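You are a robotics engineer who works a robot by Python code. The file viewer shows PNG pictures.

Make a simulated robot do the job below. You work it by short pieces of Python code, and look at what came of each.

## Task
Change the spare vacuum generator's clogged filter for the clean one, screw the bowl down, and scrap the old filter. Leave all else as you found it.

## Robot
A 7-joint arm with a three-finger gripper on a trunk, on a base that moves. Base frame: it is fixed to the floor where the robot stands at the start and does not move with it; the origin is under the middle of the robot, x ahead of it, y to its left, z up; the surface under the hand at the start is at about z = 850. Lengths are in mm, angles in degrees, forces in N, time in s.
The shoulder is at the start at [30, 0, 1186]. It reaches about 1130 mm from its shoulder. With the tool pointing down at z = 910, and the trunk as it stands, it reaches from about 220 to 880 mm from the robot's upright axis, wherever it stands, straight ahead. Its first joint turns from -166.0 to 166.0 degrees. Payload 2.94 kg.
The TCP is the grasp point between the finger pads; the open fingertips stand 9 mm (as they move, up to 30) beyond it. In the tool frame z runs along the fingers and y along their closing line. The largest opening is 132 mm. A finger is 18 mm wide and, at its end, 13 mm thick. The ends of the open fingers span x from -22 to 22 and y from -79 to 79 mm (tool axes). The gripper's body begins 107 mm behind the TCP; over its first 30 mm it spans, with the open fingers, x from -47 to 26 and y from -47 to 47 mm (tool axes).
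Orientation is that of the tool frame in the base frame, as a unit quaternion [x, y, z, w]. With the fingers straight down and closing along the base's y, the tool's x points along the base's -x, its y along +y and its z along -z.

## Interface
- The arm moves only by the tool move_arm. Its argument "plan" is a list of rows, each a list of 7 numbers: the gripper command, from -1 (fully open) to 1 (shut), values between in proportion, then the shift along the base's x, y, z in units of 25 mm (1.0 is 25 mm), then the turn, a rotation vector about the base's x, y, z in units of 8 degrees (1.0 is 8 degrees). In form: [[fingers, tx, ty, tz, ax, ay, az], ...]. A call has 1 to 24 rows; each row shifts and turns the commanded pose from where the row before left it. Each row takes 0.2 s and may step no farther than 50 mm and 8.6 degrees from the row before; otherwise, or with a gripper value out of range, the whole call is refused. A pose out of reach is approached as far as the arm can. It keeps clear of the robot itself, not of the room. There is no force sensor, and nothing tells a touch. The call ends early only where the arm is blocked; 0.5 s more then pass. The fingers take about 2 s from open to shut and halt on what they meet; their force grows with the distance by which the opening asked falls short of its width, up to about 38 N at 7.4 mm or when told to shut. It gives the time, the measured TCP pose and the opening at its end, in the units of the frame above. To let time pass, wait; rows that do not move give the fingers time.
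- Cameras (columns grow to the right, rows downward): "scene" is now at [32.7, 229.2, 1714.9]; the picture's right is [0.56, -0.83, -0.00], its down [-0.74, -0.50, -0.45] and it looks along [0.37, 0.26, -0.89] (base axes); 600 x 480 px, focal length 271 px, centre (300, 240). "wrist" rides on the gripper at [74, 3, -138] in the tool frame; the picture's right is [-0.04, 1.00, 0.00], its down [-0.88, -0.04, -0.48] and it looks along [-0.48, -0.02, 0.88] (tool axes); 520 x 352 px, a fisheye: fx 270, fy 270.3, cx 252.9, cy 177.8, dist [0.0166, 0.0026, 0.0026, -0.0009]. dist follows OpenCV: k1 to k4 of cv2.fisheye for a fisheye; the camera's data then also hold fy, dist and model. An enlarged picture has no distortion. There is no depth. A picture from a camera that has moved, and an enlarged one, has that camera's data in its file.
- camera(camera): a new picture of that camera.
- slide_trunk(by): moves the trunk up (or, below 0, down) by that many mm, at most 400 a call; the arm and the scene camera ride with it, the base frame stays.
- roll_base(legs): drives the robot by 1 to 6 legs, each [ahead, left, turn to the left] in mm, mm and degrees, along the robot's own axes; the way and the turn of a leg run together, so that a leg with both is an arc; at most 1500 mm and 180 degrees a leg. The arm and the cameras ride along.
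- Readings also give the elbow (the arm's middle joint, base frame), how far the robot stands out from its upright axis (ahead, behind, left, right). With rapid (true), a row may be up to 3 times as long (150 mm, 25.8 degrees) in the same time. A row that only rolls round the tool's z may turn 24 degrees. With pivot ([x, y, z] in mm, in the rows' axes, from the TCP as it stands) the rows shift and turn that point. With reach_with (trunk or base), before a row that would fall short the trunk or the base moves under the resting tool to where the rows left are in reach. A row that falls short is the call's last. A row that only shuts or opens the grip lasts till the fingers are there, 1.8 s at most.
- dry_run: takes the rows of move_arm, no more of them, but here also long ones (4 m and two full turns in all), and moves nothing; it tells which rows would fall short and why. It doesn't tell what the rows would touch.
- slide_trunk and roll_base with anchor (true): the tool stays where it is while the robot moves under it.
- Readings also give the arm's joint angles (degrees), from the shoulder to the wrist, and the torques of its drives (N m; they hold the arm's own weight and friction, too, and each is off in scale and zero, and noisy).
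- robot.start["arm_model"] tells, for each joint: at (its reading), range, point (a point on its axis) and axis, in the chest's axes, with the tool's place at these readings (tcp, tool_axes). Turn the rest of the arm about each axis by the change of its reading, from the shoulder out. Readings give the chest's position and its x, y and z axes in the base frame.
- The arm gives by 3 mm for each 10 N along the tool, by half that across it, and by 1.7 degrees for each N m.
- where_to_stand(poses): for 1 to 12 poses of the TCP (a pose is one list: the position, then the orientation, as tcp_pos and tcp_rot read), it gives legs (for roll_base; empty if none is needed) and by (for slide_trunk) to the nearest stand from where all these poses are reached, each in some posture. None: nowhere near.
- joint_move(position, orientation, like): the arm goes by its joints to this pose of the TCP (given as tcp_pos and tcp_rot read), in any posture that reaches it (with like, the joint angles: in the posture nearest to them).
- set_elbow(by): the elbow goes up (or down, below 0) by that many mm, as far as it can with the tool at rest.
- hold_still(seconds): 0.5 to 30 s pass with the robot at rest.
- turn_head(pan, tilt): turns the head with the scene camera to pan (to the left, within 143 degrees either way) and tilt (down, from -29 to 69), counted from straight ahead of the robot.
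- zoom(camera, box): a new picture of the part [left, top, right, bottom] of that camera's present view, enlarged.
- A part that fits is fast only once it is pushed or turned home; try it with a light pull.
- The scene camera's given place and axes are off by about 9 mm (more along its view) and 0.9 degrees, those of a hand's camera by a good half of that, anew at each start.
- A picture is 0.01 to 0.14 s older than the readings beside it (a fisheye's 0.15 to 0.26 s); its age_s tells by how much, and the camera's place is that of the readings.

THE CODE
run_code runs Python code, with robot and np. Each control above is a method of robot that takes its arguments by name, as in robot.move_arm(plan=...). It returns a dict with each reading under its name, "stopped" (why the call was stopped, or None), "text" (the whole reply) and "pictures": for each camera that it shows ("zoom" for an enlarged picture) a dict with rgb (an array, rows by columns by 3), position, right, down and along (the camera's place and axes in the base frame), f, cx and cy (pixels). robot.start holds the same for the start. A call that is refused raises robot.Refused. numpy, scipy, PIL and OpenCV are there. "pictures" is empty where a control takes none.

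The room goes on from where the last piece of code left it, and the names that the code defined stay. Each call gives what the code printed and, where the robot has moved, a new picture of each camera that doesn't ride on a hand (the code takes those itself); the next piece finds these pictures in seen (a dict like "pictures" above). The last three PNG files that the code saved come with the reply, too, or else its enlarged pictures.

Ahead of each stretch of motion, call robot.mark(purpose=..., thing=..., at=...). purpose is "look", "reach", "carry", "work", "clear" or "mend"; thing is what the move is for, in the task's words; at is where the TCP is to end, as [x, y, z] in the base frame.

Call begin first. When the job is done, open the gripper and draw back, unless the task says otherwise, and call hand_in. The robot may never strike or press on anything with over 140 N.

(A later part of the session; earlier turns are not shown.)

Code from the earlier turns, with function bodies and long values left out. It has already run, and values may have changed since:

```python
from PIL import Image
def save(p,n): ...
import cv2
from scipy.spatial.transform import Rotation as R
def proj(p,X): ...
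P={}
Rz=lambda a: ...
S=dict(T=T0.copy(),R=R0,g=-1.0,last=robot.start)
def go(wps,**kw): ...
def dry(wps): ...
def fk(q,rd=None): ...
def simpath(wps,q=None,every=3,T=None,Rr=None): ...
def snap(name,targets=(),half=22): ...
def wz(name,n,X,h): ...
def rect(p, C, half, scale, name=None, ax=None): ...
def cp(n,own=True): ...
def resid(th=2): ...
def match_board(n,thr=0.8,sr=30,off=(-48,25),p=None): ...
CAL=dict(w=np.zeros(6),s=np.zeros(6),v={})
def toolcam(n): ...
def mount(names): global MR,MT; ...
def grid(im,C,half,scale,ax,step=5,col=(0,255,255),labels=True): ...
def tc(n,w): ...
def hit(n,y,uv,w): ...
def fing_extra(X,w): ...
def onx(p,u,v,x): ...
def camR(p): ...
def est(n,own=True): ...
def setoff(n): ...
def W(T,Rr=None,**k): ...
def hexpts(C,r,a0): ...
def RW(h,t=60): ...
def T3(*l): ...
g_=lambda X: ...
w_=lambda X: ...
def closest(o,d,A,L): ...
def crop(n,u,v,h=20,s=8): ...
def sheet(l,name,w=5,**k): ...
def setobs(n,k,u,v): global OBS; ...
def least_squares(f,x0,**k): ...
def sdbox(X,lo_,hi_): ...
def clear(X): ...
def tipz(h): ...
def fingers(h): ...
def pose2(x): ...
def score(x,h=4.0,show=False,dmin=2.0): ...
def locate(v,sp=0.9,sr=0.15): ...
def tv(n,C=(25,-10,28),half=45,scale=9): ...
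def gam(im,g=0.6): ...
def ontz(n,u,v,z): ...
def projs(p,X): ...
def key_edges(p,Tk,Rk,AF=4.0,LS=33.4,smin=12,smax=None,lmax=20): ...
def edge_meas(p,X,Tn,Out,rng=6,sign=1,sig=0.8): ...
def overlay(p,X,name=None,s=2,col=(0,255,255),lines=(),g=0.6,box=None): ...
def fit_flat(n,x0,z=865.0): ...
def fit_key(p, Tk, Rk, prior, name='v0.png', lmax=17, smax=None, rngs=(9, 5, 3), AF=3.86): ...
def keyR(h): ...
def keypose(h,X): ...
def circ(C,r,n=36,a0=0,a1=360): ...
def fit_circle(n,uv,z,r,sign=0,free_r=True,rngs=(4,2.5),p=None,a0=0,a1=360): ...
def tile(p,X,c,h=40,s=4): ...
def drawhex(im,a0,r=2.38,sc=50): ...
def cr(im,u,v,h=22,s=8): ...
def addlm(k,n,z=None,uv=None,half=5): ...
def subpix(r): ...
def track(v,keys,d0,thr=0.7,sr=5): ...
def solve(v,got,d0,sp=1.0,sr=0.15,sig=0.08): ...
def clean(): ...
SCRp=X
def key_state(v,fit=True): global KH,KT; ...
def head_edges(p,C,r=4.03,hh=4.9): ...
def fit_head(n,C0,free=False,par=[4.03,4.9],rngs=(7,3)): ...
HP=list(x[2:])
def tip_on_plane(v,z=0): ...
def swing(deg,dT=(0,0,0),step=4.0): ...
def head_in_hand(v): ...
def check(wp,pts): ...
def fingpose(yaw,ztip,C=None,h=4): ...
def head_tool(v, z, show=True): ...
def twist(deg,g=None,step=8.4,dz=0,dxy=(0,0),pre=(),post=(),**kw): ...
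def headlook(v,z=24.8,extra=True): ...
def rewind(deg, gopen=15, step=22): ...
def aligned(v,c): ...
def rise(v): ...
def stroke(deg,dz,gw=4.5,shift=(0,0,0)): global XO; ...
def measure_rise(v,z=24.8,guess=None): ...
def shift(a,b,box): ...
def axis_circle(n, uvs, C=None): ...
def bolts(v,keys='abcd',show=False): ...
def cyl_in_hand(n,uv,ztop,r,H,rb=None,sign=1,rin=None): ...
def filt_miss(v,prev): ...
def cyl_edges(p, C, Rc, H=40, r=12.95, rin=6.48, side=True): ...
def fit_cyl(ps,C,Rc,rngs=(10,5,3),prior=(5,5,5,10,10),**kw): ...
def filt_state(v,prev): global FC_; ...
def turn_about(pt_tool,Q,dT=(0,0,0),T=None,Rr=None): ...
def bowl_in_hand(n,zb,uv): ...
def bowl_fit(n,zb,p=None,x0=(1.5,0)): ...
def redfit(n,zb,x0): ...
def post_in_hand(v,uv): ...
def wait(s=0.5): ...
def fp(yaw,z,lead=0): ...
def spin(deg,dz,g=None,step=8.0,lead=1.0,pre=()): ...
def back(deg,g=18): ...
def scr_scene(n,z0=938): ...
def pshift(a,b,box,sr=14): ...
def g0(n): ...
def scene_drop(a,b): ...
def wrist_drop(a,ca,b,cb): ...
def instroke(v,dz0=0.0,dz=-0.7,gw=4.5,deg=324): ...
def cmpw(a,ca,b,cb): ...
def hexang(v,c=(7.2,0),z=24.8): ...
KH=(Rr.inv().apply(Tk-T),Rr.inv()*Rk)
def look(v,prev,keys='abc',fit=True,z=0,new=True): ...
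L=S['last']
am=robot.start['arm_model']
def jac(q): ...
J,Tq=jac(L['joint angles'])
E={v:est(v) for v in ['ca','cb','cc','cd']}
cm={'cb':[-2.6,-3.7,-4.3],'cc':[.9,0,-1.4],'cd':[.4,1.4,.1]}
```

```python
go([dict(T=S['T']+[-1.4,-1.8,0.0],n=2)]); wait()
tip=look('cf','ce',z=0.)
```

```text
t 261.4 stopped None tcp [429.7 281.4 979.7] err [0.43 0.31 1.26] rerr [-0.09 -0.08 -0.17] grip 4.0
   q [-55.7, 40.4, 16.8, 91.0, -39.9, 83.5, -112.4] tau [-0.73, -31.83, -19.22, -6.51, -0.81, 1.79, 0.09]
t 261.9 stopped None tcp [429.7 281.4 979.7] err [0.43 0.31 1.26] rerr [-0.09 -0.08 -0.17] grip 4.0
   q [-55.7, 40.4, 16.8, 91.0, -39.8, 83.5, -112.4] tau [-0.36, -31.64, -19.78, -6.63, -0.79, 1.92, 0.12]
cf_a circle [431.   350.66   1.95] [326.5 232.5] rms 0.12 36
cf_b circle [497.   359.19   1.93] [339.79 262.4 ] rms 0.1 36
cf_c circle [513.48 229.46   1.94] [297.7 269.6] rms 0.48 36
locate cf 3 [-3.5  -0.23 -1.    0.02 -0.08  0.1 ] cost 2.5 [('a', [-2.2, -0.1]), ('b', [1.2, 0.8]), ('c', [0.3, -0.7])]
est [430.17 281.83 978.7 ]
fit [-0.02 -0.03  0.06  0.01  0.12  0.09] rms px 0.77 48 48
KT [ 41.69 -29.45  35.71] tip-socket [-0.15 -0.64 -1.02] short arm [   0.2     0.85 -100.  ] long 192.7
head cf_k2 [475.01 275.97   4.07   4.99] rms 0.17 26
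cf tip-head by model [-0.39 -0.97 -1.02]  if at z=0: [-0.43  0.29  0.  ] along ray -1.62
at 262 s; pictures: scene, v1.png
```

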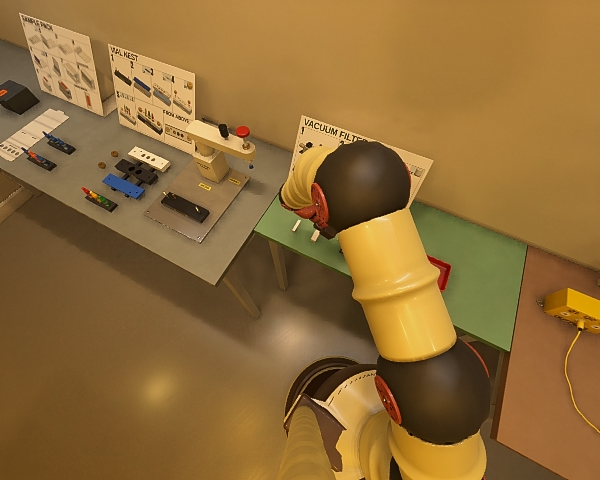

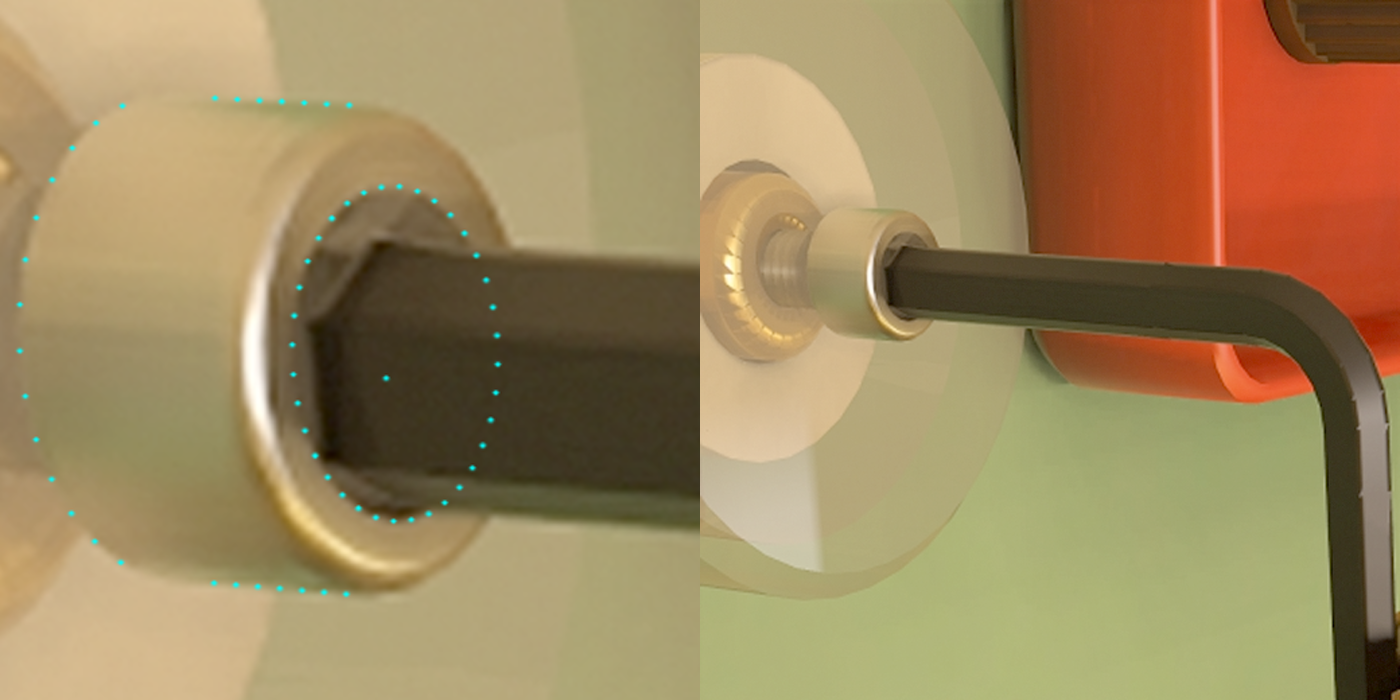

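```python
KHu=(KH[0].copy(),KH[1])
go([dict(T=S['T']+[0.2,0,-3.6],n=3)]); wait()
tip=look('cg','cf',fit=25,z=-3)
```

```text
t 262.8 stopped None tcp [429.3 279.9 976.3] err [-0.17 -1.19  1.46] rerr [-0.33 -0.23 -0.37] grip 4.0
   q [-55.7, 40.6, 16.8, 90.8, -39.9, 83.4, -112.1] tau [-1.59, -30.93, -18.49, -6.51, -0.33, 1.74, 0.01]
t 263.3 stopped None tcp [429.1 279.9 976.1] err [-0.37 -1.19  1.26] rerr [ 0.04 -0.33 -0.14] grip 4.0
   q [-55.7, 40.5, 16.9, 91.0, -39.9, 83.1, -112.0] tau [-1.43, -30.59, -17.61, -5.32, 0.04, 1.42, -0.04]
cg_a circle [431.54 350.88   1.93] [324.12 236.59] rms 0.13 36
cg_b circle [497.1  359.44   1.92] [337.06 266.24] rms 0.1 36
cg_c circle [513.73 230.89   1.92] [292.65 270.58] rms 0.49 36
locate cg 3 [-3.29 -0.53 -1.24 -0.06 -0.05  0.21] cost 2.8 [('a', [-2.2, -0.8]), ('b', [0.8, 1.0]), ('c', [0.6, -0.3])]
est [429.74 281.92 975.78]
fit [-0.04  0.04 -0.03  0.8   4.04  0.52] rms px 0.42 39 40
KT [ 41.33 -28.16  37.75] tip-socket [-0.08 -2.85 -3.52] short arm [  1.58  -5.99 -99.81] long 191.9
head cg_k2 [474.76 275.71   4.07   4.99] rms 0.16 28
cg tip-head by model [-0.07 -2.92 -3.52]  if at z=-3: [-0.08 -2.27 -3.  ] along ray -0.83
at 263 s; pictures: scene, v1.png
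```

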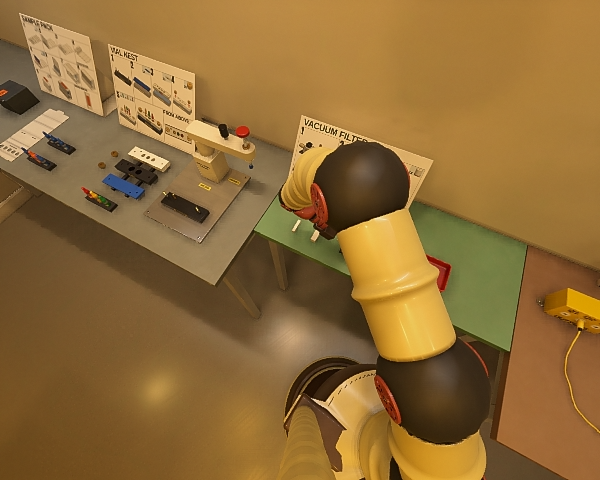

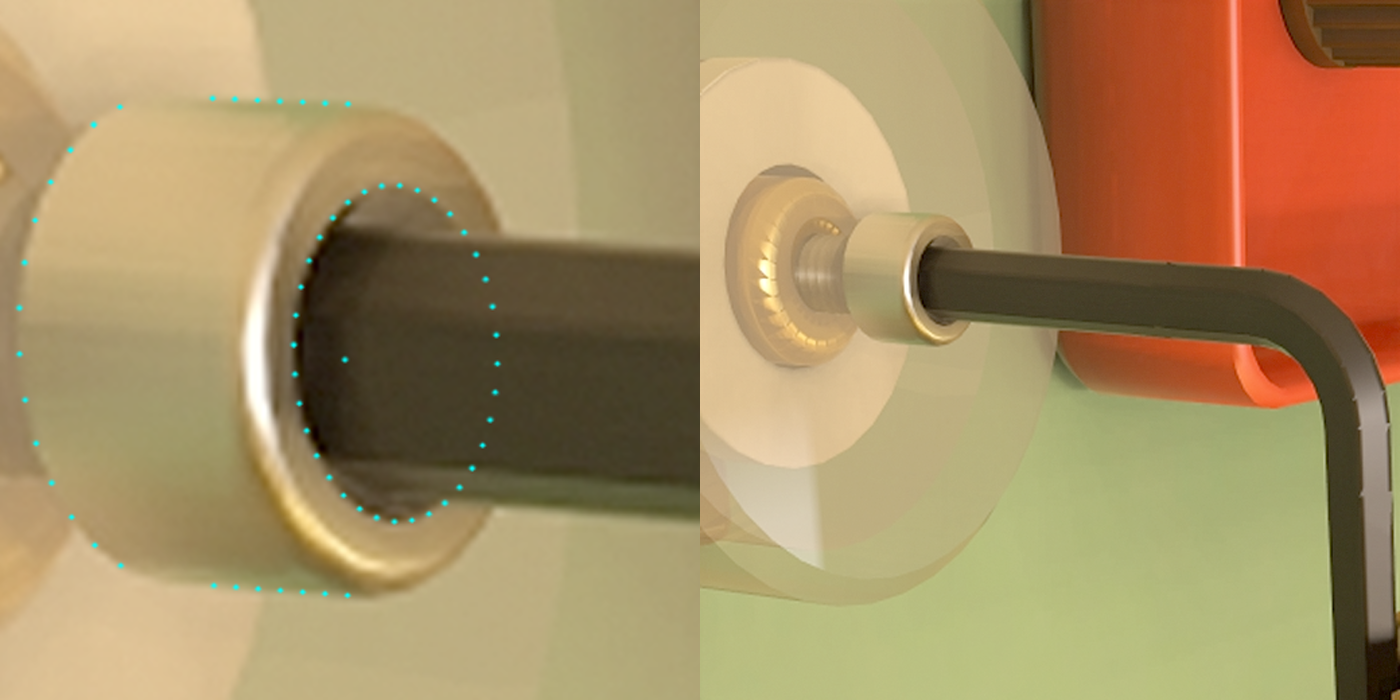

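```python
d=KHu[0]+KHu[1].apply([33.7,0,0])-toolcam('cf')['position']; d/=np.linalg.norm(d)
KH=(KHu[0]-1.5*d,KHu[1]); KHu=(KH[0].copy(),KH[1]); KT=KH[0]+KH[1].apply([33.7,0,0]); print(KT)
T,Rr=est('cg'); print('tip-socket',T+Rr.apply(KT)-SCRp)
tau0=np.array([-0.45,-31.7,-19.6,-6.6,-0.86,1.93,0.06])
def wrench():
    L=S['last']; J,_=jac(L['joint angles']); Jv=J[:3]*180/np.pi/1000; Jw=J[3:]
    r=R.from_quat(L['tcp_rot']).apply(KT)/1000; Jt=Jv+np.cross(Jw.T,r).T
    A=np.c_[Jt.T,Jw[2]]; s=np.array([1.0,1.5,1.2,0.8,.12,.12,.08]); dt=np.array(L['joint torques'])-tau0
    w=np.linalg.lstsq(A/s[:,None],dt/s,rcond=None)[0]; print('F on screw',w[:3].round(1),'Mz',w[3].round(2)); return w
wrench()
robot.mark(purpose='work',thing='bowl screw (tighten)',at=[431,288,976])
swing(-8,(0,0,-0.5)); wait(); wrench()
def keyview(v,prev):
    snap(v); CAL['v'][v]=CAL['v'][prev].copy(); bolts(v,'abc'); locate(v,sp=2.0,sr=0.2); wz(v,'k2',(220,100),30); T,Rr=est(v)
    K=fit_key(toolcam(v+'_k2'),*KHu,[.5,.5,.3,1,.3,2],lmax=19,smax=25,name=None,rngs=(9,6,3)); Rk=Rr*K[1]
    print('est',T,'tip-socket',T+Rr.apply(K[0]+K[1].apply([33.7,0,0]))-SCRp,'short',(Rk.apply([1,0,0])*100).round(1),'long',round(np.degrees(np.arctan2(*Rk.apply([0,1,0])[1::-1]))%360,1),'hand says',round(np.degrees(np.arctan2(*(Rr*KHu[1]).apply([0,1,0])[1::-1]))%360,1))
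    clean(); Image.fromarray(np.hstack([cv2.resize(gam(P[n+'_k2']['rgb']),(700,700),interpolation=cv2.INTER_CUBIC) for n in (prev,v)])).save('v1.png')
keyview('ch','cg')
```

```text
[ 41.93 -29.19  34.25]
tip-socket [-0.28  0.73 -2.67]
F on screw [-1.8  0.  -3. ] Mz -0.1
t 264.0 stopped None tcp [429.3 286.9 976.5] err [-1.35 -0.31  2.16] rerr [-0.25 -0.24  0.22] grip 4.0
   q [-54.0, 43.4, 15.4, 86.7, -35.1, 87.4, -111.2] tau [0.05, -29.52, -18.32, -5.43, 0.54, 1.32, 0.01]
t 264.5 stopped None tcp [429.3 286.8 976.6] err [-1.35 -0.41  2.26] rerr [-0.25 -0.24  0.22] grip 4.0
   q [-53.9, 43.4, 15.4, 86.7, -35.1, 87.3, -111.2] tau [-1.06, -30.86, -17.79, -5.29, 0.54, 1.5, -0.04]
F on screw [-3.   0.4 -3.3] Mz -0.23
ch_a circle [430.99 350.77   1.93] [321.97 239.48] rms 0.11 36
ch_b circle [496.48 359.11   1.91] [340.24 272.35] rms 0.09 36
ch_c circle [512.86 229.85   1.94] [299.08 284.09] rms 0.43 36
locate ch 3 [-2.92 -1.48 -1.47  0.01 -0.13  0.12] cost 2.3 [('a', [-1.7, 0.2]), ('b', [1.1, 0.1]), ('c', [0.1, -0.3])]
fit [-0.8  -0.34  1.49  0.37 -0.01 -0.33] rms px 0.35 38 40
est [431.14 287.87 975.49] tip-socket [ 0.37  2.42 -2.17] short [   1.6    1.1 -100. ] long 184.8 hand says 185.2
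at 265 s; pictures: scene, v1.png
```

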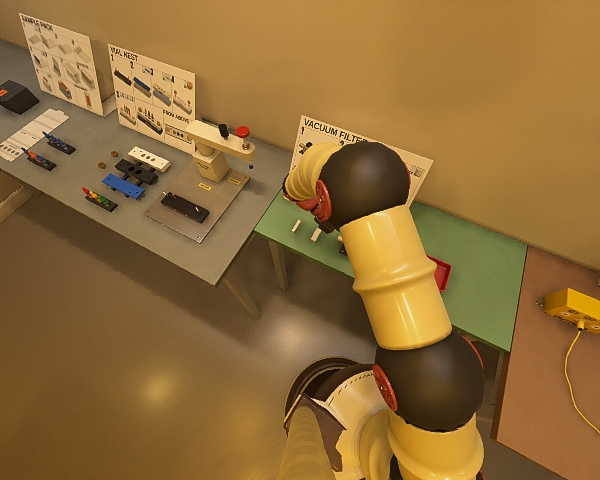

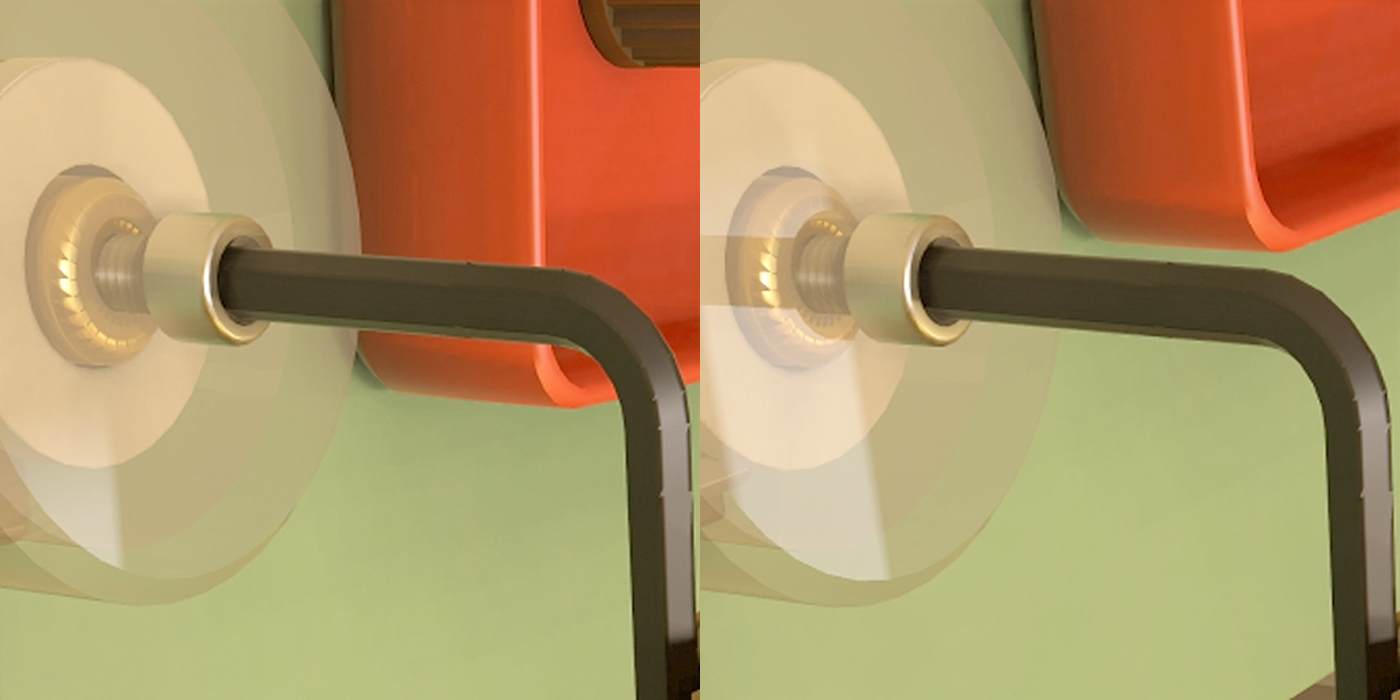

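```python
swing(-10,(0.4,0,0)); wait(); wrench(); keyview('ci','ch')
```

```text
t 265.5 stopped None tcp [432.3 294.6 976.6] err [-1.4   0.07  2.26] rerr [-0.51 -0.35  0.11] grip 4.0
   q [-51.4, 47.4, 13.4, 81.1, -29.1, 93.0, -109.4] tau [-1.68, -31.46, -18.86, -6.27, 0.53, 0.47, 0.05]
t 266.0 stopped None tcp [432.2 294.6 976.5] err [-1.5   0.07  2.16] rerr [-0.42 -0.5   0.32] grip 4.0
   q [-51.4, 47.4, 13.5, 81.1, -29.2, 92.9, -109.4] tau [-0.81, -31.02, -18.65, -6.82, 0.51, 0.85, 0.0]
F on screw [-1.5  2.6 -4.2] Mz -0.43
ci_a circle [432.48 350.51   1.94] [314.62 227.07] rms 0.13 36
ci_b circle [498.28 358.83   1.92] [336.02 255.82] rms 0.1 36
ci_c circle [514.58 229.46   1.95] [306.87 281.  ] rms 0.36 36
locate ci 3 [-3.33 -0.81 -0.94  0.08 -0.12  0.07] cost 2.2 [('a', [-1.7, 0.0]), ('b', [1.1, 0.6]), ('c', [0.1, -0.6])]
fit [-1.29 -0.44  2.46 -0.14  0.01 -0.6 ] rms px 0.38 38 40
est [433.85 294.85 975.33] tip-socket [ 1.02  2.66 -1.78] short [   2.2    0.4 -100. ] long 175.3 hand says 175.1
at 266 s; pictures: scene, v1.png
```

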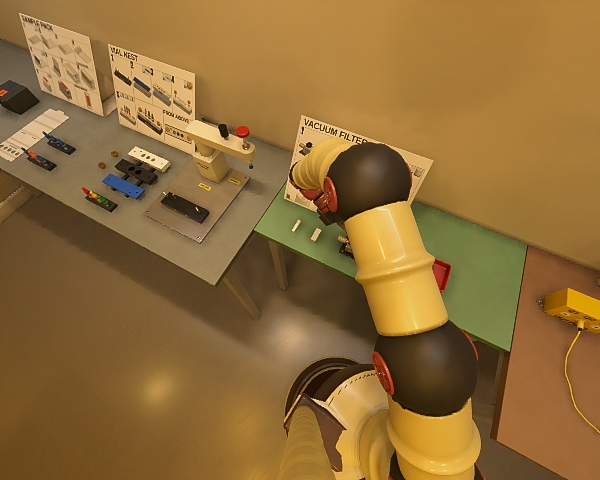

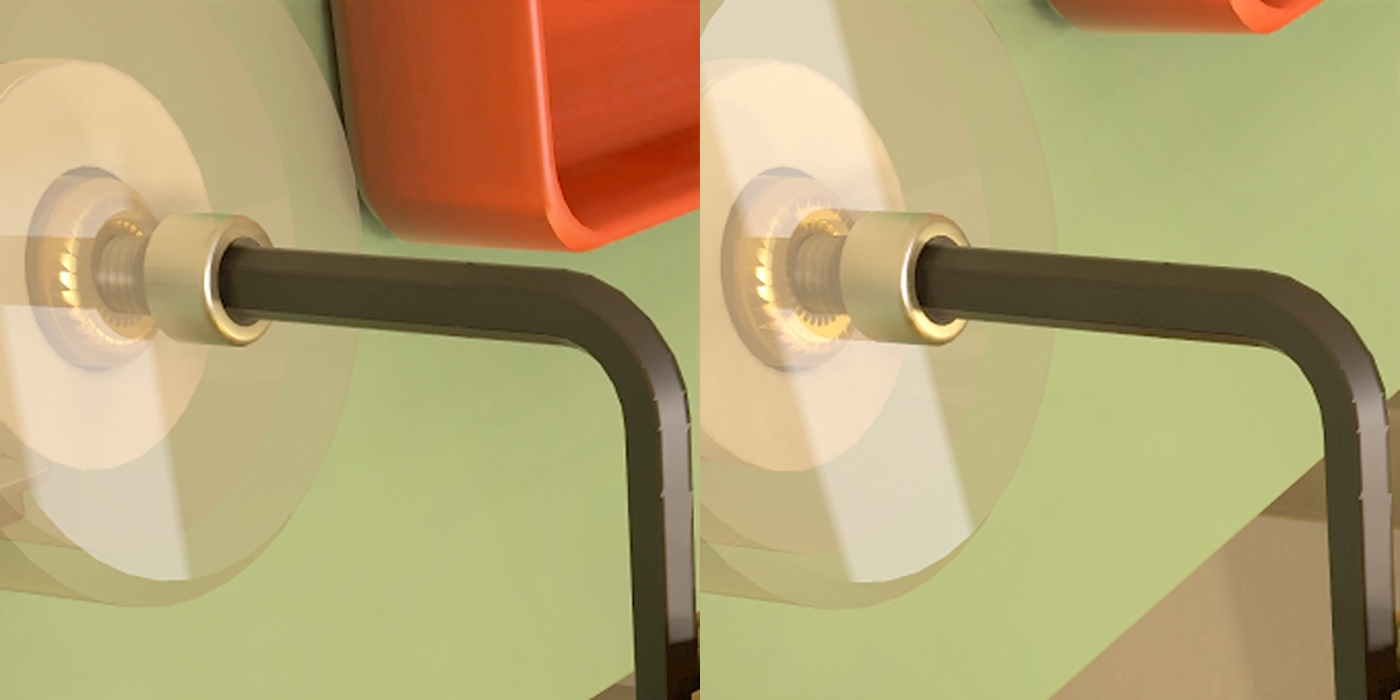

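```python
swing(-10,(0.2,-0.2,-0.1)); wait(); wrench(); keyview('cj','ci')
```

```text
t 267.0 stopped None tcp [436.6 300.7 976.6] err [-1.18 -0.38  2.36] rerr [-0.15  0.24  0.34] grip 4.0
   q [-48.4, 50.9, 11.6, 76.0, -23.2, 97.9, -107.6] tau [0.04, -33.88, -21.12, -8.56, -0.63, 0.78, 0.39]
t 267.5 stopped None tcp [436.5 300.6 976.5] err [-1.28 -0.48  2.26] rerr [-0.16  0.18  0.24] grip 4.0
   q [-48.4, 50.9, 11.6, 76.0, -23.2, 97.9, -107.4] tau [-0.16, -33.89, -21.1, -8.32, -1.04, 0.78, 0.2]
F on screw [ 3.4  3.3 -1.2] Mz -0.41
cj_a circle [432.86 350.38   1.92] [304.16 217.85] rms 0.11 36
cj_b circle [498.45 358.82   1.92] [327.26 238.86] rms 0.08 36
cj_c circle [514.99 229.93   1.93] [308.44 272.05] rms 0.22 36
locate cj 3 [-3.12 -0.03 -0.68  0.03 -0.14  0.07] cost 1.9 [('a', [-1.7, 0.1]), ('b', [1.1, 0.5]), ('c', [0.1, -0.5])]
fit [-1.47 -0.53  3.23 -0.83  0.03 -0.47] rms px 0.47 40 40
est [438.05 300.85 975.76] tip-socket [ 1.61  2.6  -1.59] short [   1.2    0.6 -100. ] long 166.0 hand says 165.1
at 267 s; pictures: scene, v1.png
```

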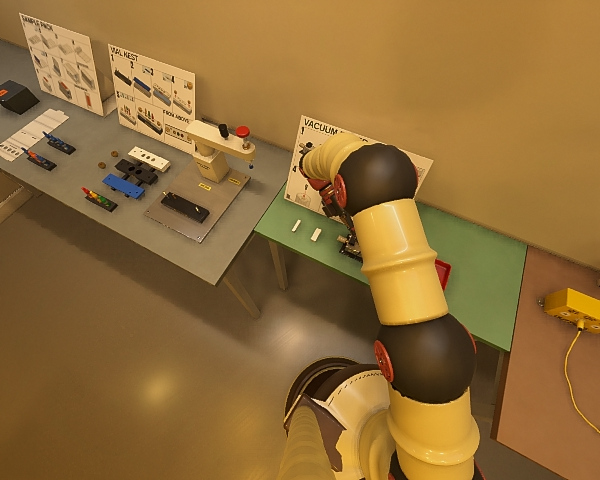

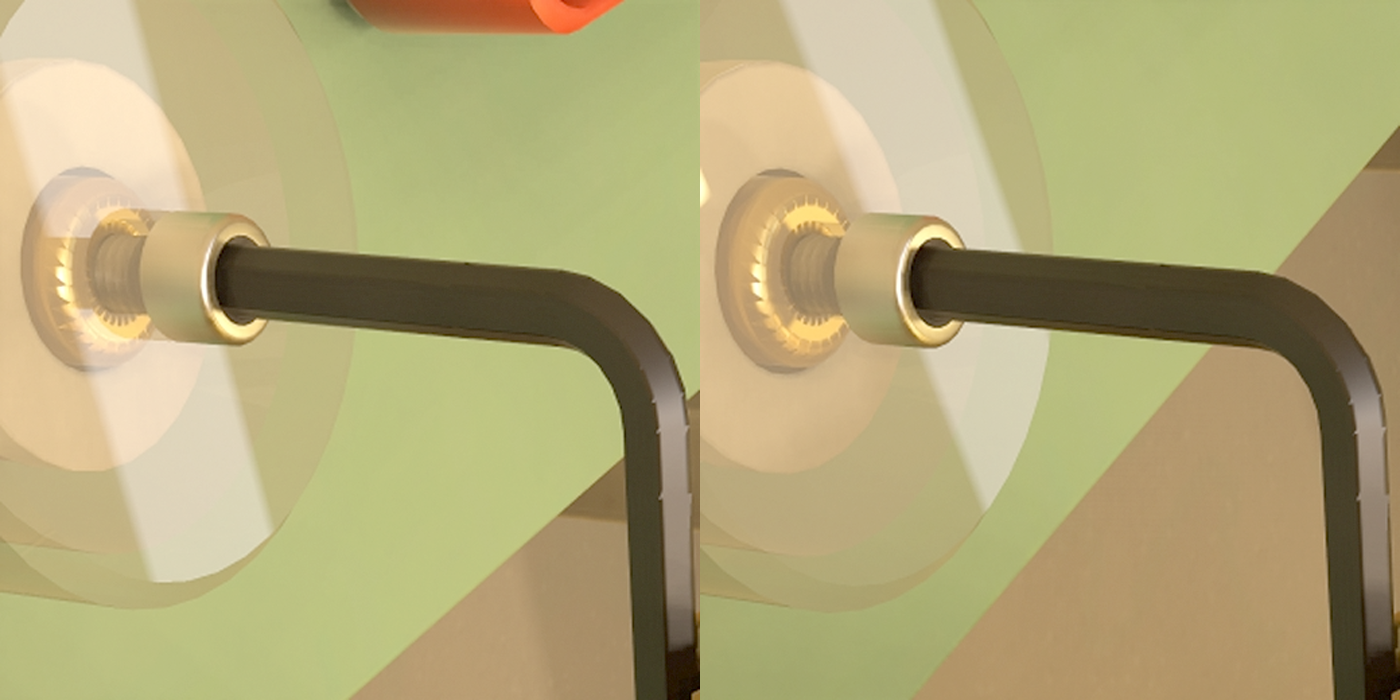

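```python
def swp(deg,dT=(0,0,0),step=4.0):
    pv=S['T']+S['R'].apply(KT); n=int(np.ceil(abs(deg)/step)); wp=[]
    for i in range(1,n+1):
        Q=Rz(deg*i/n); wp.append(dict(T=pv+np.array(dT)*i/n+Q.apply(S['T']-pv),R=Q*S['R'],n=1))
    return wp
for a in (-10,-20,-30):
    print(a); dry(swp(a))
save(P['cj'],'v2.png')
```

```text
-10
every row is in reach
-20
every row is in reach
-30
every row is in reach
at 267 s; pictures: scene, v2.png
```

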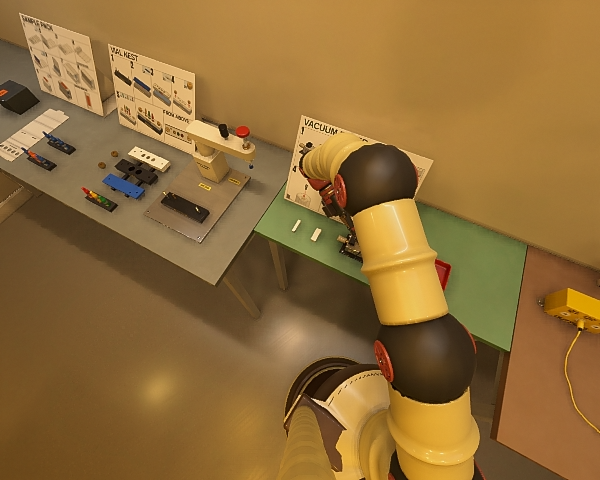

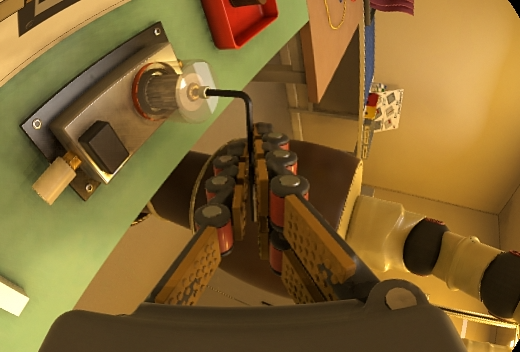

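```python
pts=np.vstack([fingers(2),[[x,y,z] for x in (60,100) for y in (-25,25) for z in (-125,-165)],[[50*np.cos(a),50*np.sin(a),z] for a in np.radians(np.arange(0,360,30)) for z in (-150,-200,-268)]])
check(swp(-32),pts)
simpath(swp(-32),every=1)
```

```text
['bowl 12', 'bowl 12', 'bowl 12', 'bowl 12', 'board 12', 'board 7', 'board -4', 'board -15']
0 [440. 304. 974.] [ -47.   53.   11.   73.  -21.  100. -106.] 0.0 wrist [ 515.  523. 1108.]
1 [442. 306. 974.] [ -46.   55.   10.   71.  -19.  102. -105.] 0.0 wrist [ 533.  520. 1108.]
2 [444. 308. 974.] [ -44.   56.    9.   70.  -16.  103. -103.] 0.0 wrist [ 550.  515. 1108.]
3 [446. 310. 974.] [ -43.   57.    9.   68.  -14.  105. -102.] 0.0 wrist [ 566.  509. 1108.]
4 [449. 312. 974.] [ -42.   58.    8.   66.  -12.  106. -100.] 0.0 wrist [ 582.  502. 1108.]
5 [451. 314. 974.] [-41.  59.   8.  65.  -9. 108. -98.] 0.0 wrist [ 598.  494. 1108.]
6 [454. 315. 974.] [-39.  60.   7.  64.  -7. 109. -96.] 0.0 wrist [ 613.  485. 1108.]
7 [457. 317. 974.] [-38.  61.   7.  63.  -4. 110. -94.] 0.0 wrist [ 627.  475. 1108.]
at 267 s; pictures: none, as the robot has not moved
```

```python
swing(-10,(-0.3,-0.2,-0.5)); wait(); wrench(); keyview('ck','cj')
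```

```text
t 268.4 stopped None tcp [440.4 305.3 977.1] err [-2.08 -1.55  3.36] rerr [-0.27  0.5   0.26] grip 4.0
   q [-45.5, 54.1, 10.1, 71.4, -17.3, 102.5, -104.0] tau [-0.87, -32.35, -19.71, -7.31, -0.22, -0.31, 0.39]
t 268.9 stopped None tcp [440.3 305.2 977. ] err [-2.18 -1.65  3.26] rerr [-0.22  0.29  0.36] grip 4.0
   q [-45.5, 54.1, 10.1, 71.5, -17.4, 102.3, -104.0] tau [-0.77, -32.4, -19.81, -7.97, 0.2, -0.07, 0.39]
F on screw [ 3.2  4.7 -4.9] Mz -1.18
ck_a circle [432.71 351.64   1.91] [285.6  222.71] rms 0.09 36
ck_b circle [498.26 359.84   1.92] [308.72 233.39] rms 0.08 36
ck_c circle [514.29 230.82   1.91] [307.42 274.47] rms 0.1 36
locate ck 3 [-2.39 -0.24 -0.07  0.12 -0.12 -0.06] cost 1.6 [('a', [-1.1, 0.3]), ('b', [1.5, 0.4]), ('c', [-0.4, -0.7])]
fit [ 0.    0.29  0.62  4.35 -0.08 -1.03] rms px 0.2 24 40
est [442.43 305.99 975.34] tip-socket [-0.15 -0.65 -3.61] short [   1.9    0.1 -100. ] long 150.8 hand says 155.2
at 269 s; pictures: scene, v1.png
```

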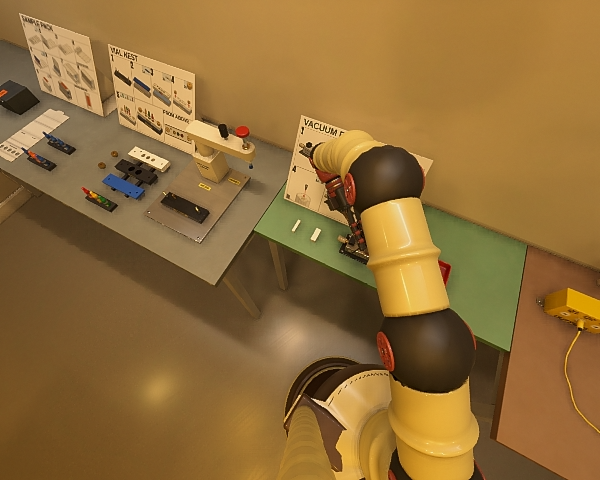

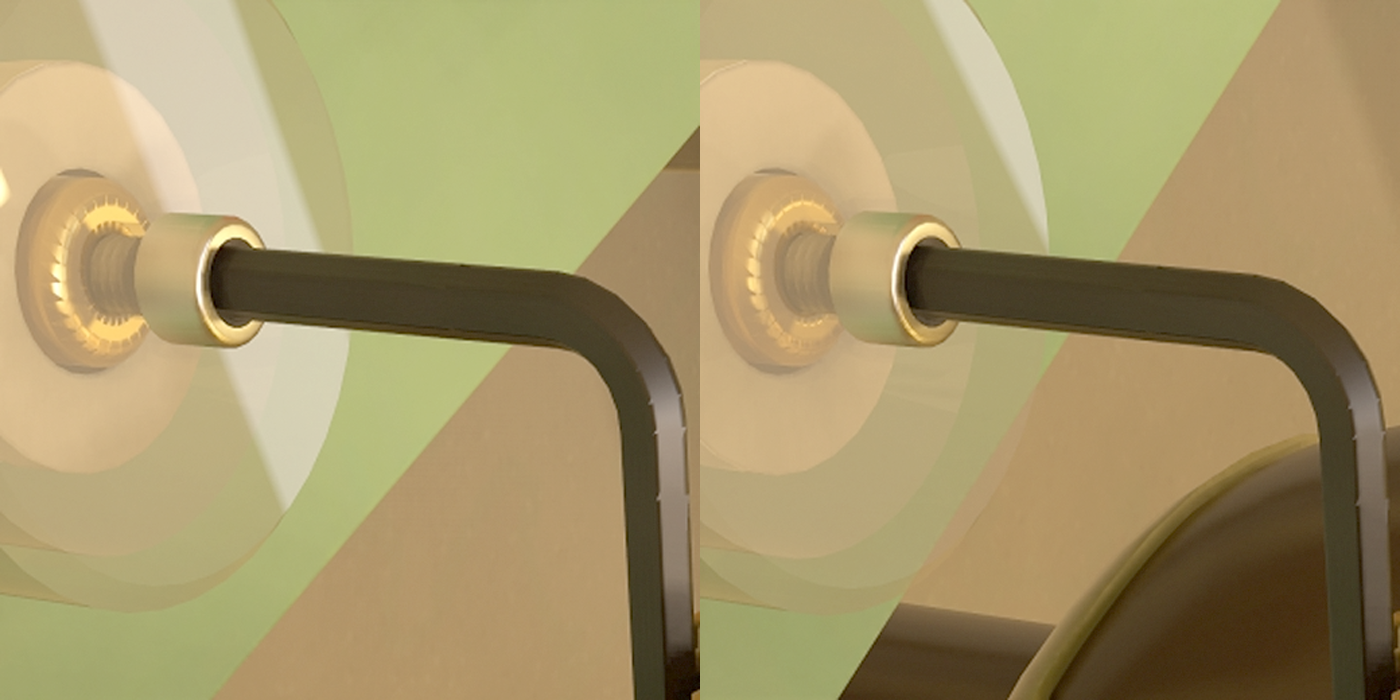

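```python
def wr(q,tau):
    J,_=jac(q); Jv=J[:3]*180/np.pi/1000; Jw=J[3:]; Rr=fk(np.array(q))[1]
    Rr=Rr if hasattr(Rr,'apply') else R.from_matrix(Rr)
    r=Rr.apply(KT)/1000; Jt=Jv+np.cross(Jw.T,r).T
    t0=np.array([-0.45,0,0,0,0.92*9.81*Jv[2,4]-0.04,0.92*9.81*Jv[2,5],0.06]); idx=[0,4,5,6]
    A=np.c_[Jt.T,Jw[2]][idx]; s=np.array([.6,.1,.1,.06]); dt=(np.array(tau)-t0)[idx]
    A2=np.vstack([A/s[:,None],np.diag([1/6,1/6,1/6,1/3])]); w=np.linalg.lstsq(A2,np.r_[dt/s,0,0,0,0],rcond=None)[0]; sd=np.sqrt(np.diag(np.linalg.inv(A2.T@A2)))
    print(dt.round(2),'F',w[:3].round(1),'Mz',w[3].round(2),'sd',sd.round(2))
for q,t in [([-55.7, 40.5, 16.9, 91.0, -39.9, 83.1, -112.0],[-1.5,0,0,0,0.04,1.42,-0.04]),([-53.9, 43.4, 15.4, 86.7, -35.1, 87.3, -111.2],[-.5,0,0,0,.54,1.41,-.02]),([-51.4, 47.4, 13.5, 81.1, -29.2, 92.9, -109.4],[-1.2,0,0,0,.52,.7,.02]),([-48.4, 50.9, 11.6, 76.0, -23.2, 97.9, -107.4],[-.06,0,0,0,-.85,.78,.3]),([-45.5, 54.1, 10.1, 71.5, -17.4, 102.3, -104.0],[-.8,0,0,0,0,-.19,.39])]: wr(q,t)
print([k for k in P if k[0]=='s' or 'oard' in k][:60])
```

```text
[-1.05  0.89 -0.51 -0.1 ] F [-2.2  1.3 -2.1] Mz -0.13 sd [0.55 1.12 0.9  0.11]
[-0.05  1.37 -0.53 -0.08] F [-2.4 -0.6 -4.3] Mz -0.28 sd [0.46 1.2  0.92 0.11]
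[-0.75  1.29 -1.27 -0.04] F [-1.   2.2 -5.1] Mz -0.45 sd [0.4  1.31 0.97 0.11]
[ 0.39 -0.18 -1.21  0.24] F [ 3.9  2.7 -1.9] Mz -0.59 sd [0.45 1.45 1.08 0.11]
[-0.35  0.54 -2.22  0.33] F [ 5.4  6.3 -3.6] Mz -1.11 sd [0.67 1.63 1.24 0.11]
['s0_gen', 's0_key', 's0_screw', 's0_filt', 's0_arm', 's0_board', 's0', 'a_board', 'sa_hand', 'b_board', 'b_board2', 'c_board', 'd_board', 'e_board', 'f_board', 'sf_gen', 'g_board', 'h_board', 'i_board', 'l_board', 'm_board', 'n_board', 'p_board', 'aa_board', 'ab_board', 'ad_board', 'sad', 'sae', 'sam', 'san', 'sao', 'ao_board', 'sas', 'sat', 'saw', 'say', 'sbc', 'sbf', 'sbg', 'sbh', 'sbi', 'sbj', 'sbk', 'sbm', 'sbn', 'sbo', 'sbp', 'bx_board', 'by_board']
at 269 s; pictures: none, as the robot has not moved
```

```python
clean()
ims=[cv2.resize(P[k]['rgb'],(900,int(900*P[k]['rgb'].shape[0]/P[k]['rgb'].shape[1])),interpolation=cv2.INTER_CUBIC) for k in ('s0_board','b_board')]
for i,im in enumerate(ims): Image.fromarray(im).save('v%d.png'%(i+1))
```

```text
at 269 s; pictures: v1.png, v2.png
```

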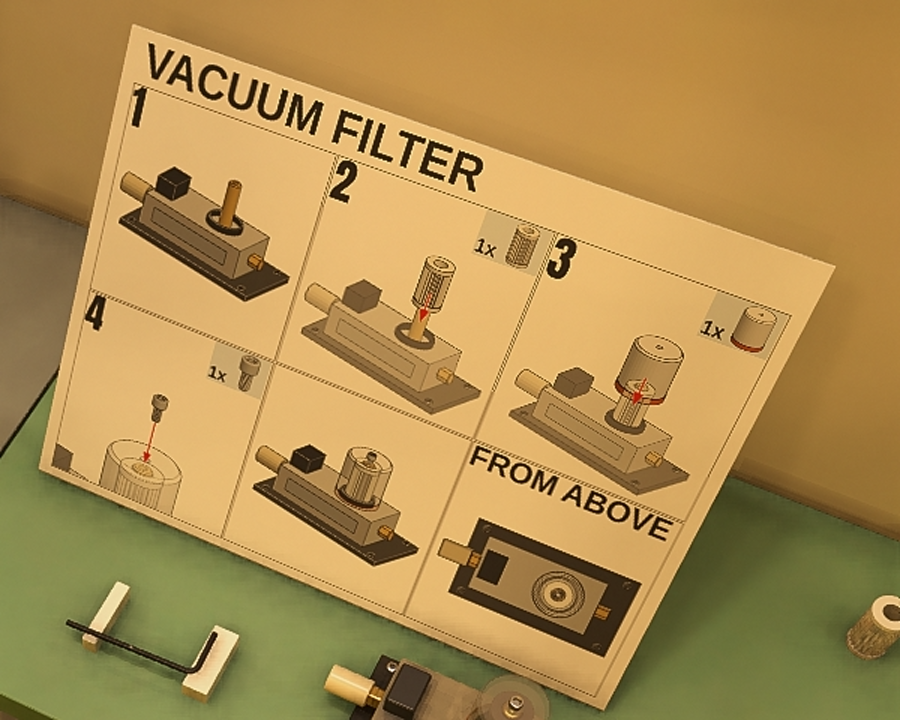

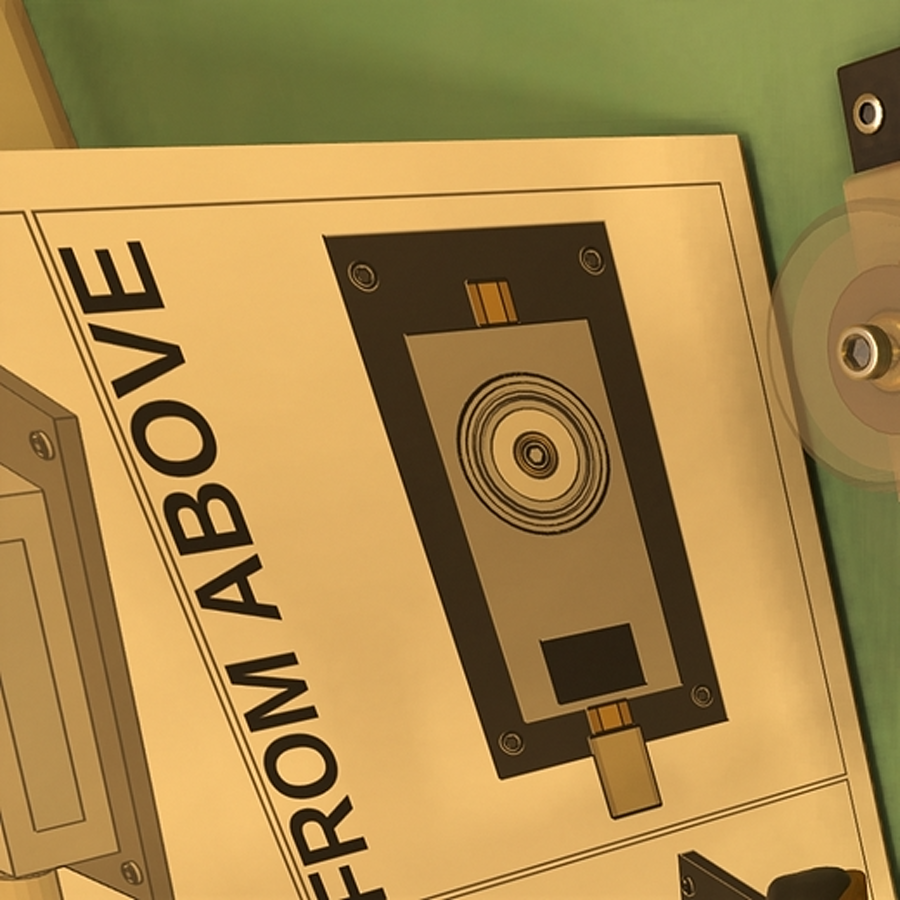

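```python
robot.mark(purpose='clear',thing='hex key out of the bowl screw',at=[440,304.5,989])
wp=swp(3,(-0.5,-0.5,0.8),step=2); e=wp[-1]
go(wp+[dict(T=e['T']+[0,0,5],n=3),dict(T=e['T']+[0,0,14],n=2)]); wait()
snap('cl'); CAL['v']['cl']=CAL['v']['ck'].copy(); bolts('cl','abc'); locate('cl',sp=2,sr=.2); setoff('cl')
wz('cl','k2',(220,100),30); wz('cl','h',proj(cp('cl'),SCRp),10)
clean(); Image.fromarray(np.hstack([cv2.resize(gam(P[n]['rgb']),(700,700),interpolation=cv2.INTER_CUBIC) for n in ('cl_h','cl_k2')])).save('v1.png')
import os
if os.path.exists('v2.png'): os.remove('v2.png')
```

```text
t 270.5 stopped None tcp [440.7 303.8 988.6] err [ 0.33 -0.85  0.06] rerr [-0.03 -0.19 -0.35] grip 4.0
   q [-46.1, 51.8, 10.4, 73.4, -19.0, 101.6, -104.8] tau [0.39, -35.36, -21.16, -8.01, -0.52, 2.04, 0.03]
t 271.0 stopped None tcp [440.8 303.8 988.2] err [ 0.43 -0.85 -0.34] rerr [-0.28 -0.14 -0.34] grip 4.0
   q [-46.1, 51.9, 10.4, 73.3, -19.0, 101.6, -104.8] tau [-0.37, -36.04, -21.04, -7.81, -0.69, 1.9, 0.06]
cl_a circle [432.71 349.39   1.91] [292.27 208.42] rms 0.08 36
cl_b circle [498.12 357.95   1.92] [314.44 224.5 ] rms 0.09 36
cl_c circle [514.87 229.21   1.91] [308.52 260.91] rms 0.1 36
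locate cl 3 [-2.4   0.87 -0.61 -0.01 -0.14 -0.01] cost 1.5 [('a', [-1.2, 0.6]), ('b', [1.2, -0.1]), ('c', [-0.2, -0.5])]
est [442.08 303.93 987.44] off [ 1.71 -0.72 -1.1 ] roff [-0.08 -0.28 -0.38]
at 271 s; pictures: scene, v1.png
```

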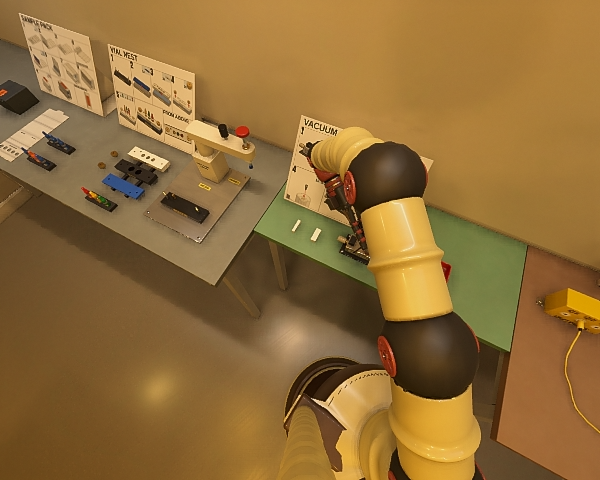

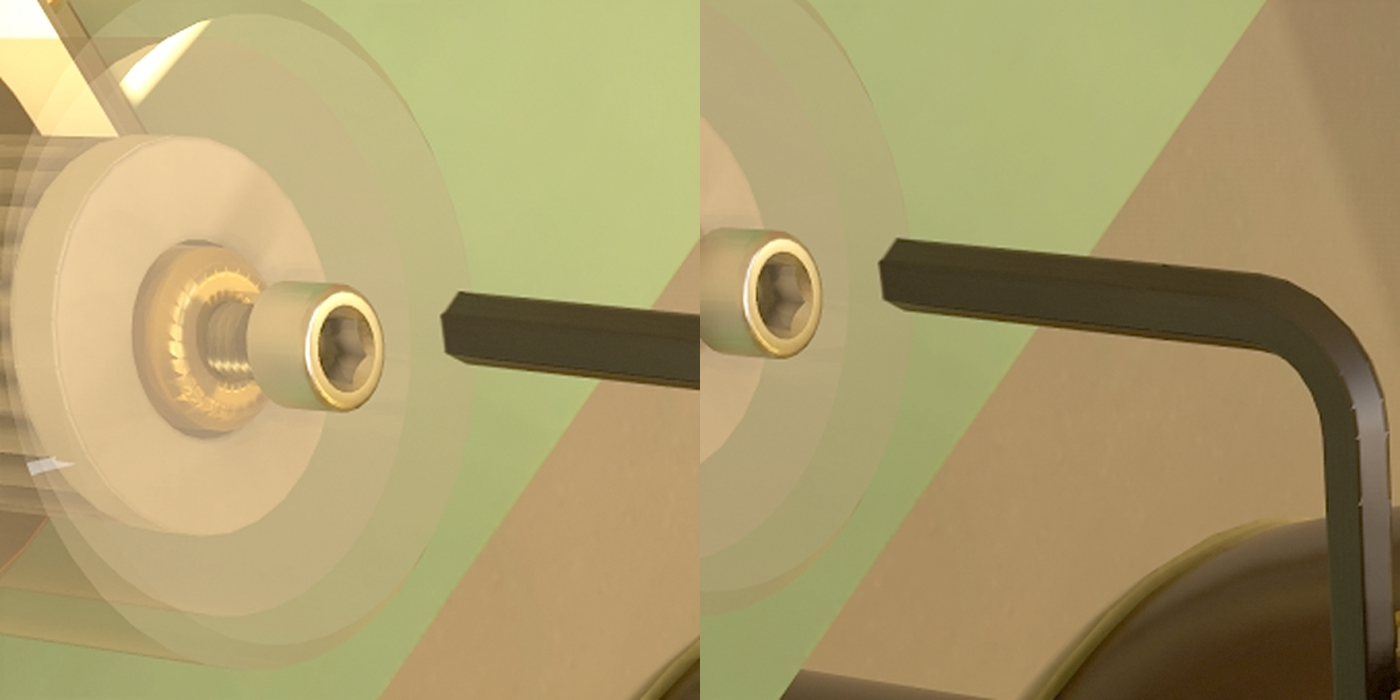

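```python
out=[]
for n in ('ca_k2','cl_h'):
    x,X=fit_head(n,SCRp,par=HP); C=np.array([x[0],x[1],SCRp[2]-0.55])
    im=rect(cp(n),C,5,50); out.append(np.hstack([gam(im,0.7)]+[drawhex(im,a) for a in ((13,7) if n=='ca_k2' else (13,-17))]))
Image.fromarray(np.vstack(out)).save('v1.png')
K=fit_key(toolcam('cl_k2'),*KHu,[.5,.5,.5,1,1,2],lmax=19,name=None,rngs=(12,6,3)); print(K[0],K[0]+K[1].apply([33.7,0,0]),(K[1]*KHu[1].inv()).as_rotvec(degrees=True))
```

```text
head ca_k2 [475.1  275.77   4.08   4.99] rms 0.37 28
head cl_h [475.19 275.94   4.06   4.99] rms 0.36 26
fit [-1.79 -0.32  3.3  -0.51  1.23 -1.19] rms px 0.4 39 48
[42.27  0.13 13.98] [ 42.95 -28.88  31.11] [-1.22  1.03  0.79]
at 271 s; pictures: v1.png
```

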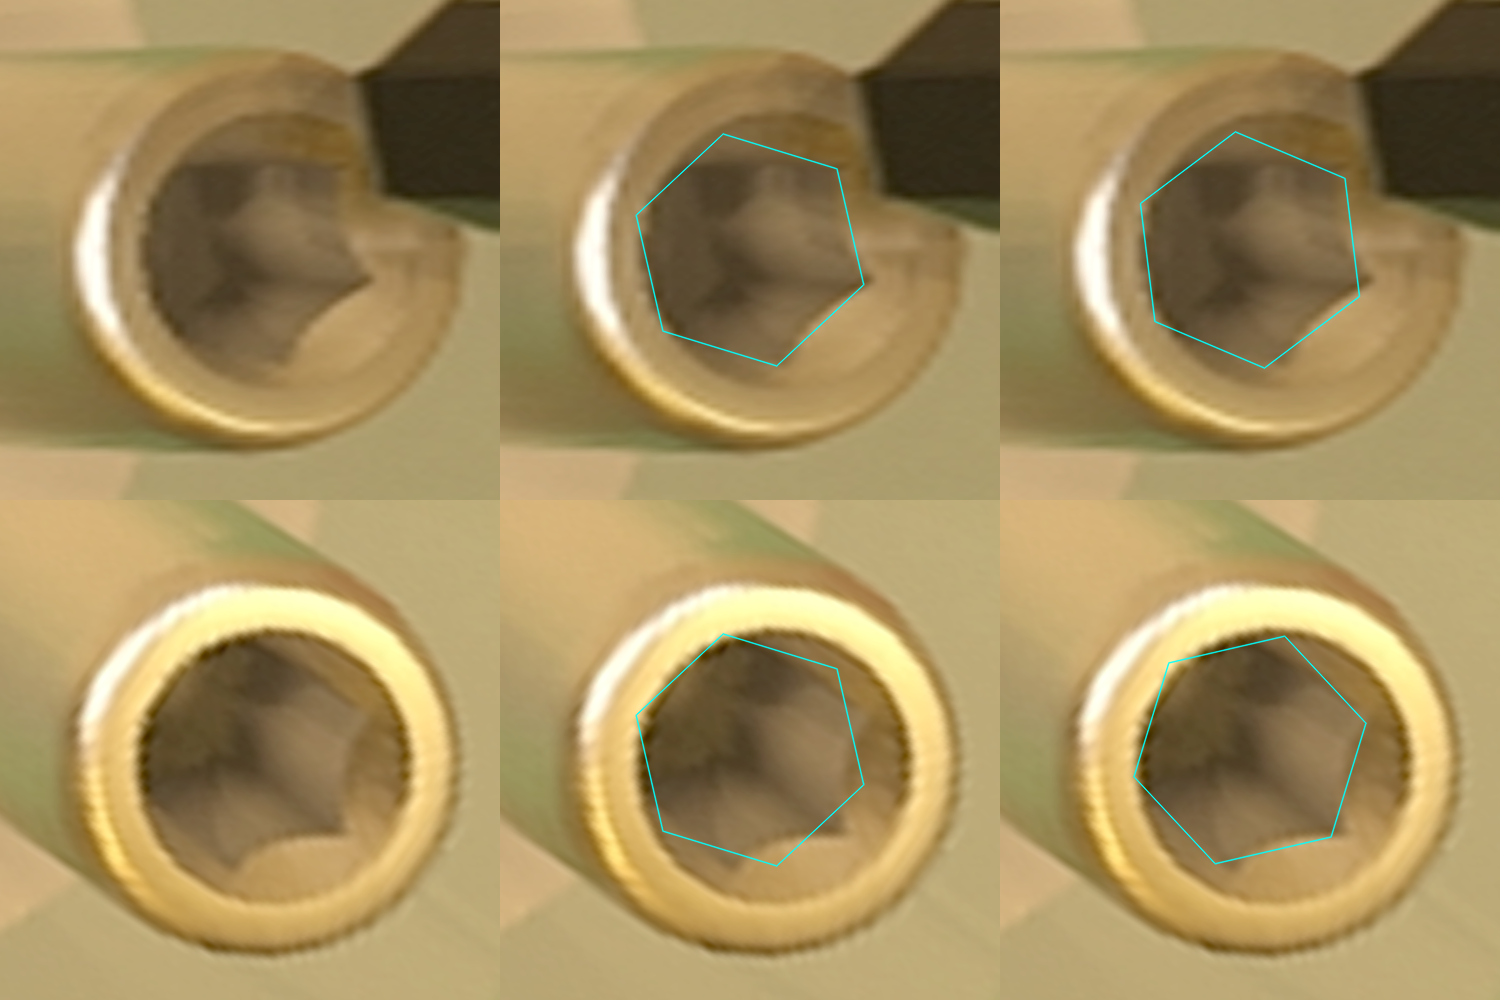

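```python
from scipy.spatial.transform import Slerp
Tg,Rg=S['key_grasp2']; Tk,Rk=S['key_home2']; print(Tg,Rg.as_matrix().round(2),Tk)
sl=Slerp([0,1],R.concatenate([S['R'],Rg])); print('turn',np.degrees((Rg*S['R'].inv()).magnitude()))
kp=np.array([KH[0]+KH[1].apply(v) for v in [[33.7,0,0],[16,0,0],[0,0,0],[0,30,0],[0,60,0],[0,90,0]]])
allp=np.vstack([pts,kp])
wp=[dict(T=np.array([428,335,998.]),R=sl(0.22)),dict(T=np.array([415,400,985.]),R=sl(0.6)),dict(T=Tg+[-1,-6,50],R=sl(0.95)),dict(T=Tg+[0,0,12],R=Rg)]
check(wp,allp); check(wp,pts[len(fingers(2)):]); q=simpath(wp,every=2); dry(wp)
```

```text
[398.26 502.68 880.61] [[ 0.18 -0.85  0.49]
 [-0.98 -0.16  0.09]
 [ 0.01 -0.5  -0.86]] [414.43 460.59 864.4 ]
turn 103.28996349657481
['bowl 13', 'bowl 18', 'bowl 23', 'bowl 26', 'bowl 36', 'bowl 47', 'sol 59', 'sol 63', 'sol 67', 'sil 62', 'sil 53', 'sil 55', 'table 52', 'table 15']
['board 58', 'board 77', 'board 94', 'board 109', 'board 125', 'board 142', 'board 158', 'board 175', 'bowl 171', 'bowl 155', 'bowl 141', 'bowl 128', 'bowl 129', 'bowl 136']
0 [436. 315. 992.] [ -46.   49.   11.   75.  -17.   97. -101.] 0.0 wrist [ 522.  514. 1149.]
2 [428. 335. 998.] [-46.  42.  12.  80. -13.  86. -92.] 0.0 wrist [ 501.  498. 1198.]
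4 [423. 361. 993.] [-47.  35.  14.  85. -11.  73. -82.] 0.0 wrist [ 471.  483. 1226.]
6 [418. 387. 988.] [-49.  29.  16.  91. -11.  59. -70.] 0.0 wrist [ 430.  467. 1243.]
8 [411. 419. 974.] [-52.  24.  19.  96. -15.  45. -55.] 0.0 wrist [ 383.  461. 1237.]
10 [404. 458. 952.] [-57.  22.  25.  97. -27.  32. -31.] 0.0 wrist [ 332.  468. 1210.]
12 [397. 497. 931.] [-62.  17.  38.  91. -52.  27.   5.] 0.0 wrist [ 280.  481. 1171.]
13 [398. 503. 893.] [-64.  16.  49.  84. -66.  26.  22.] 0.0 wrist [ 266.  479. 1124.]
every row is in reach
at 271 s; pictures: scene
```

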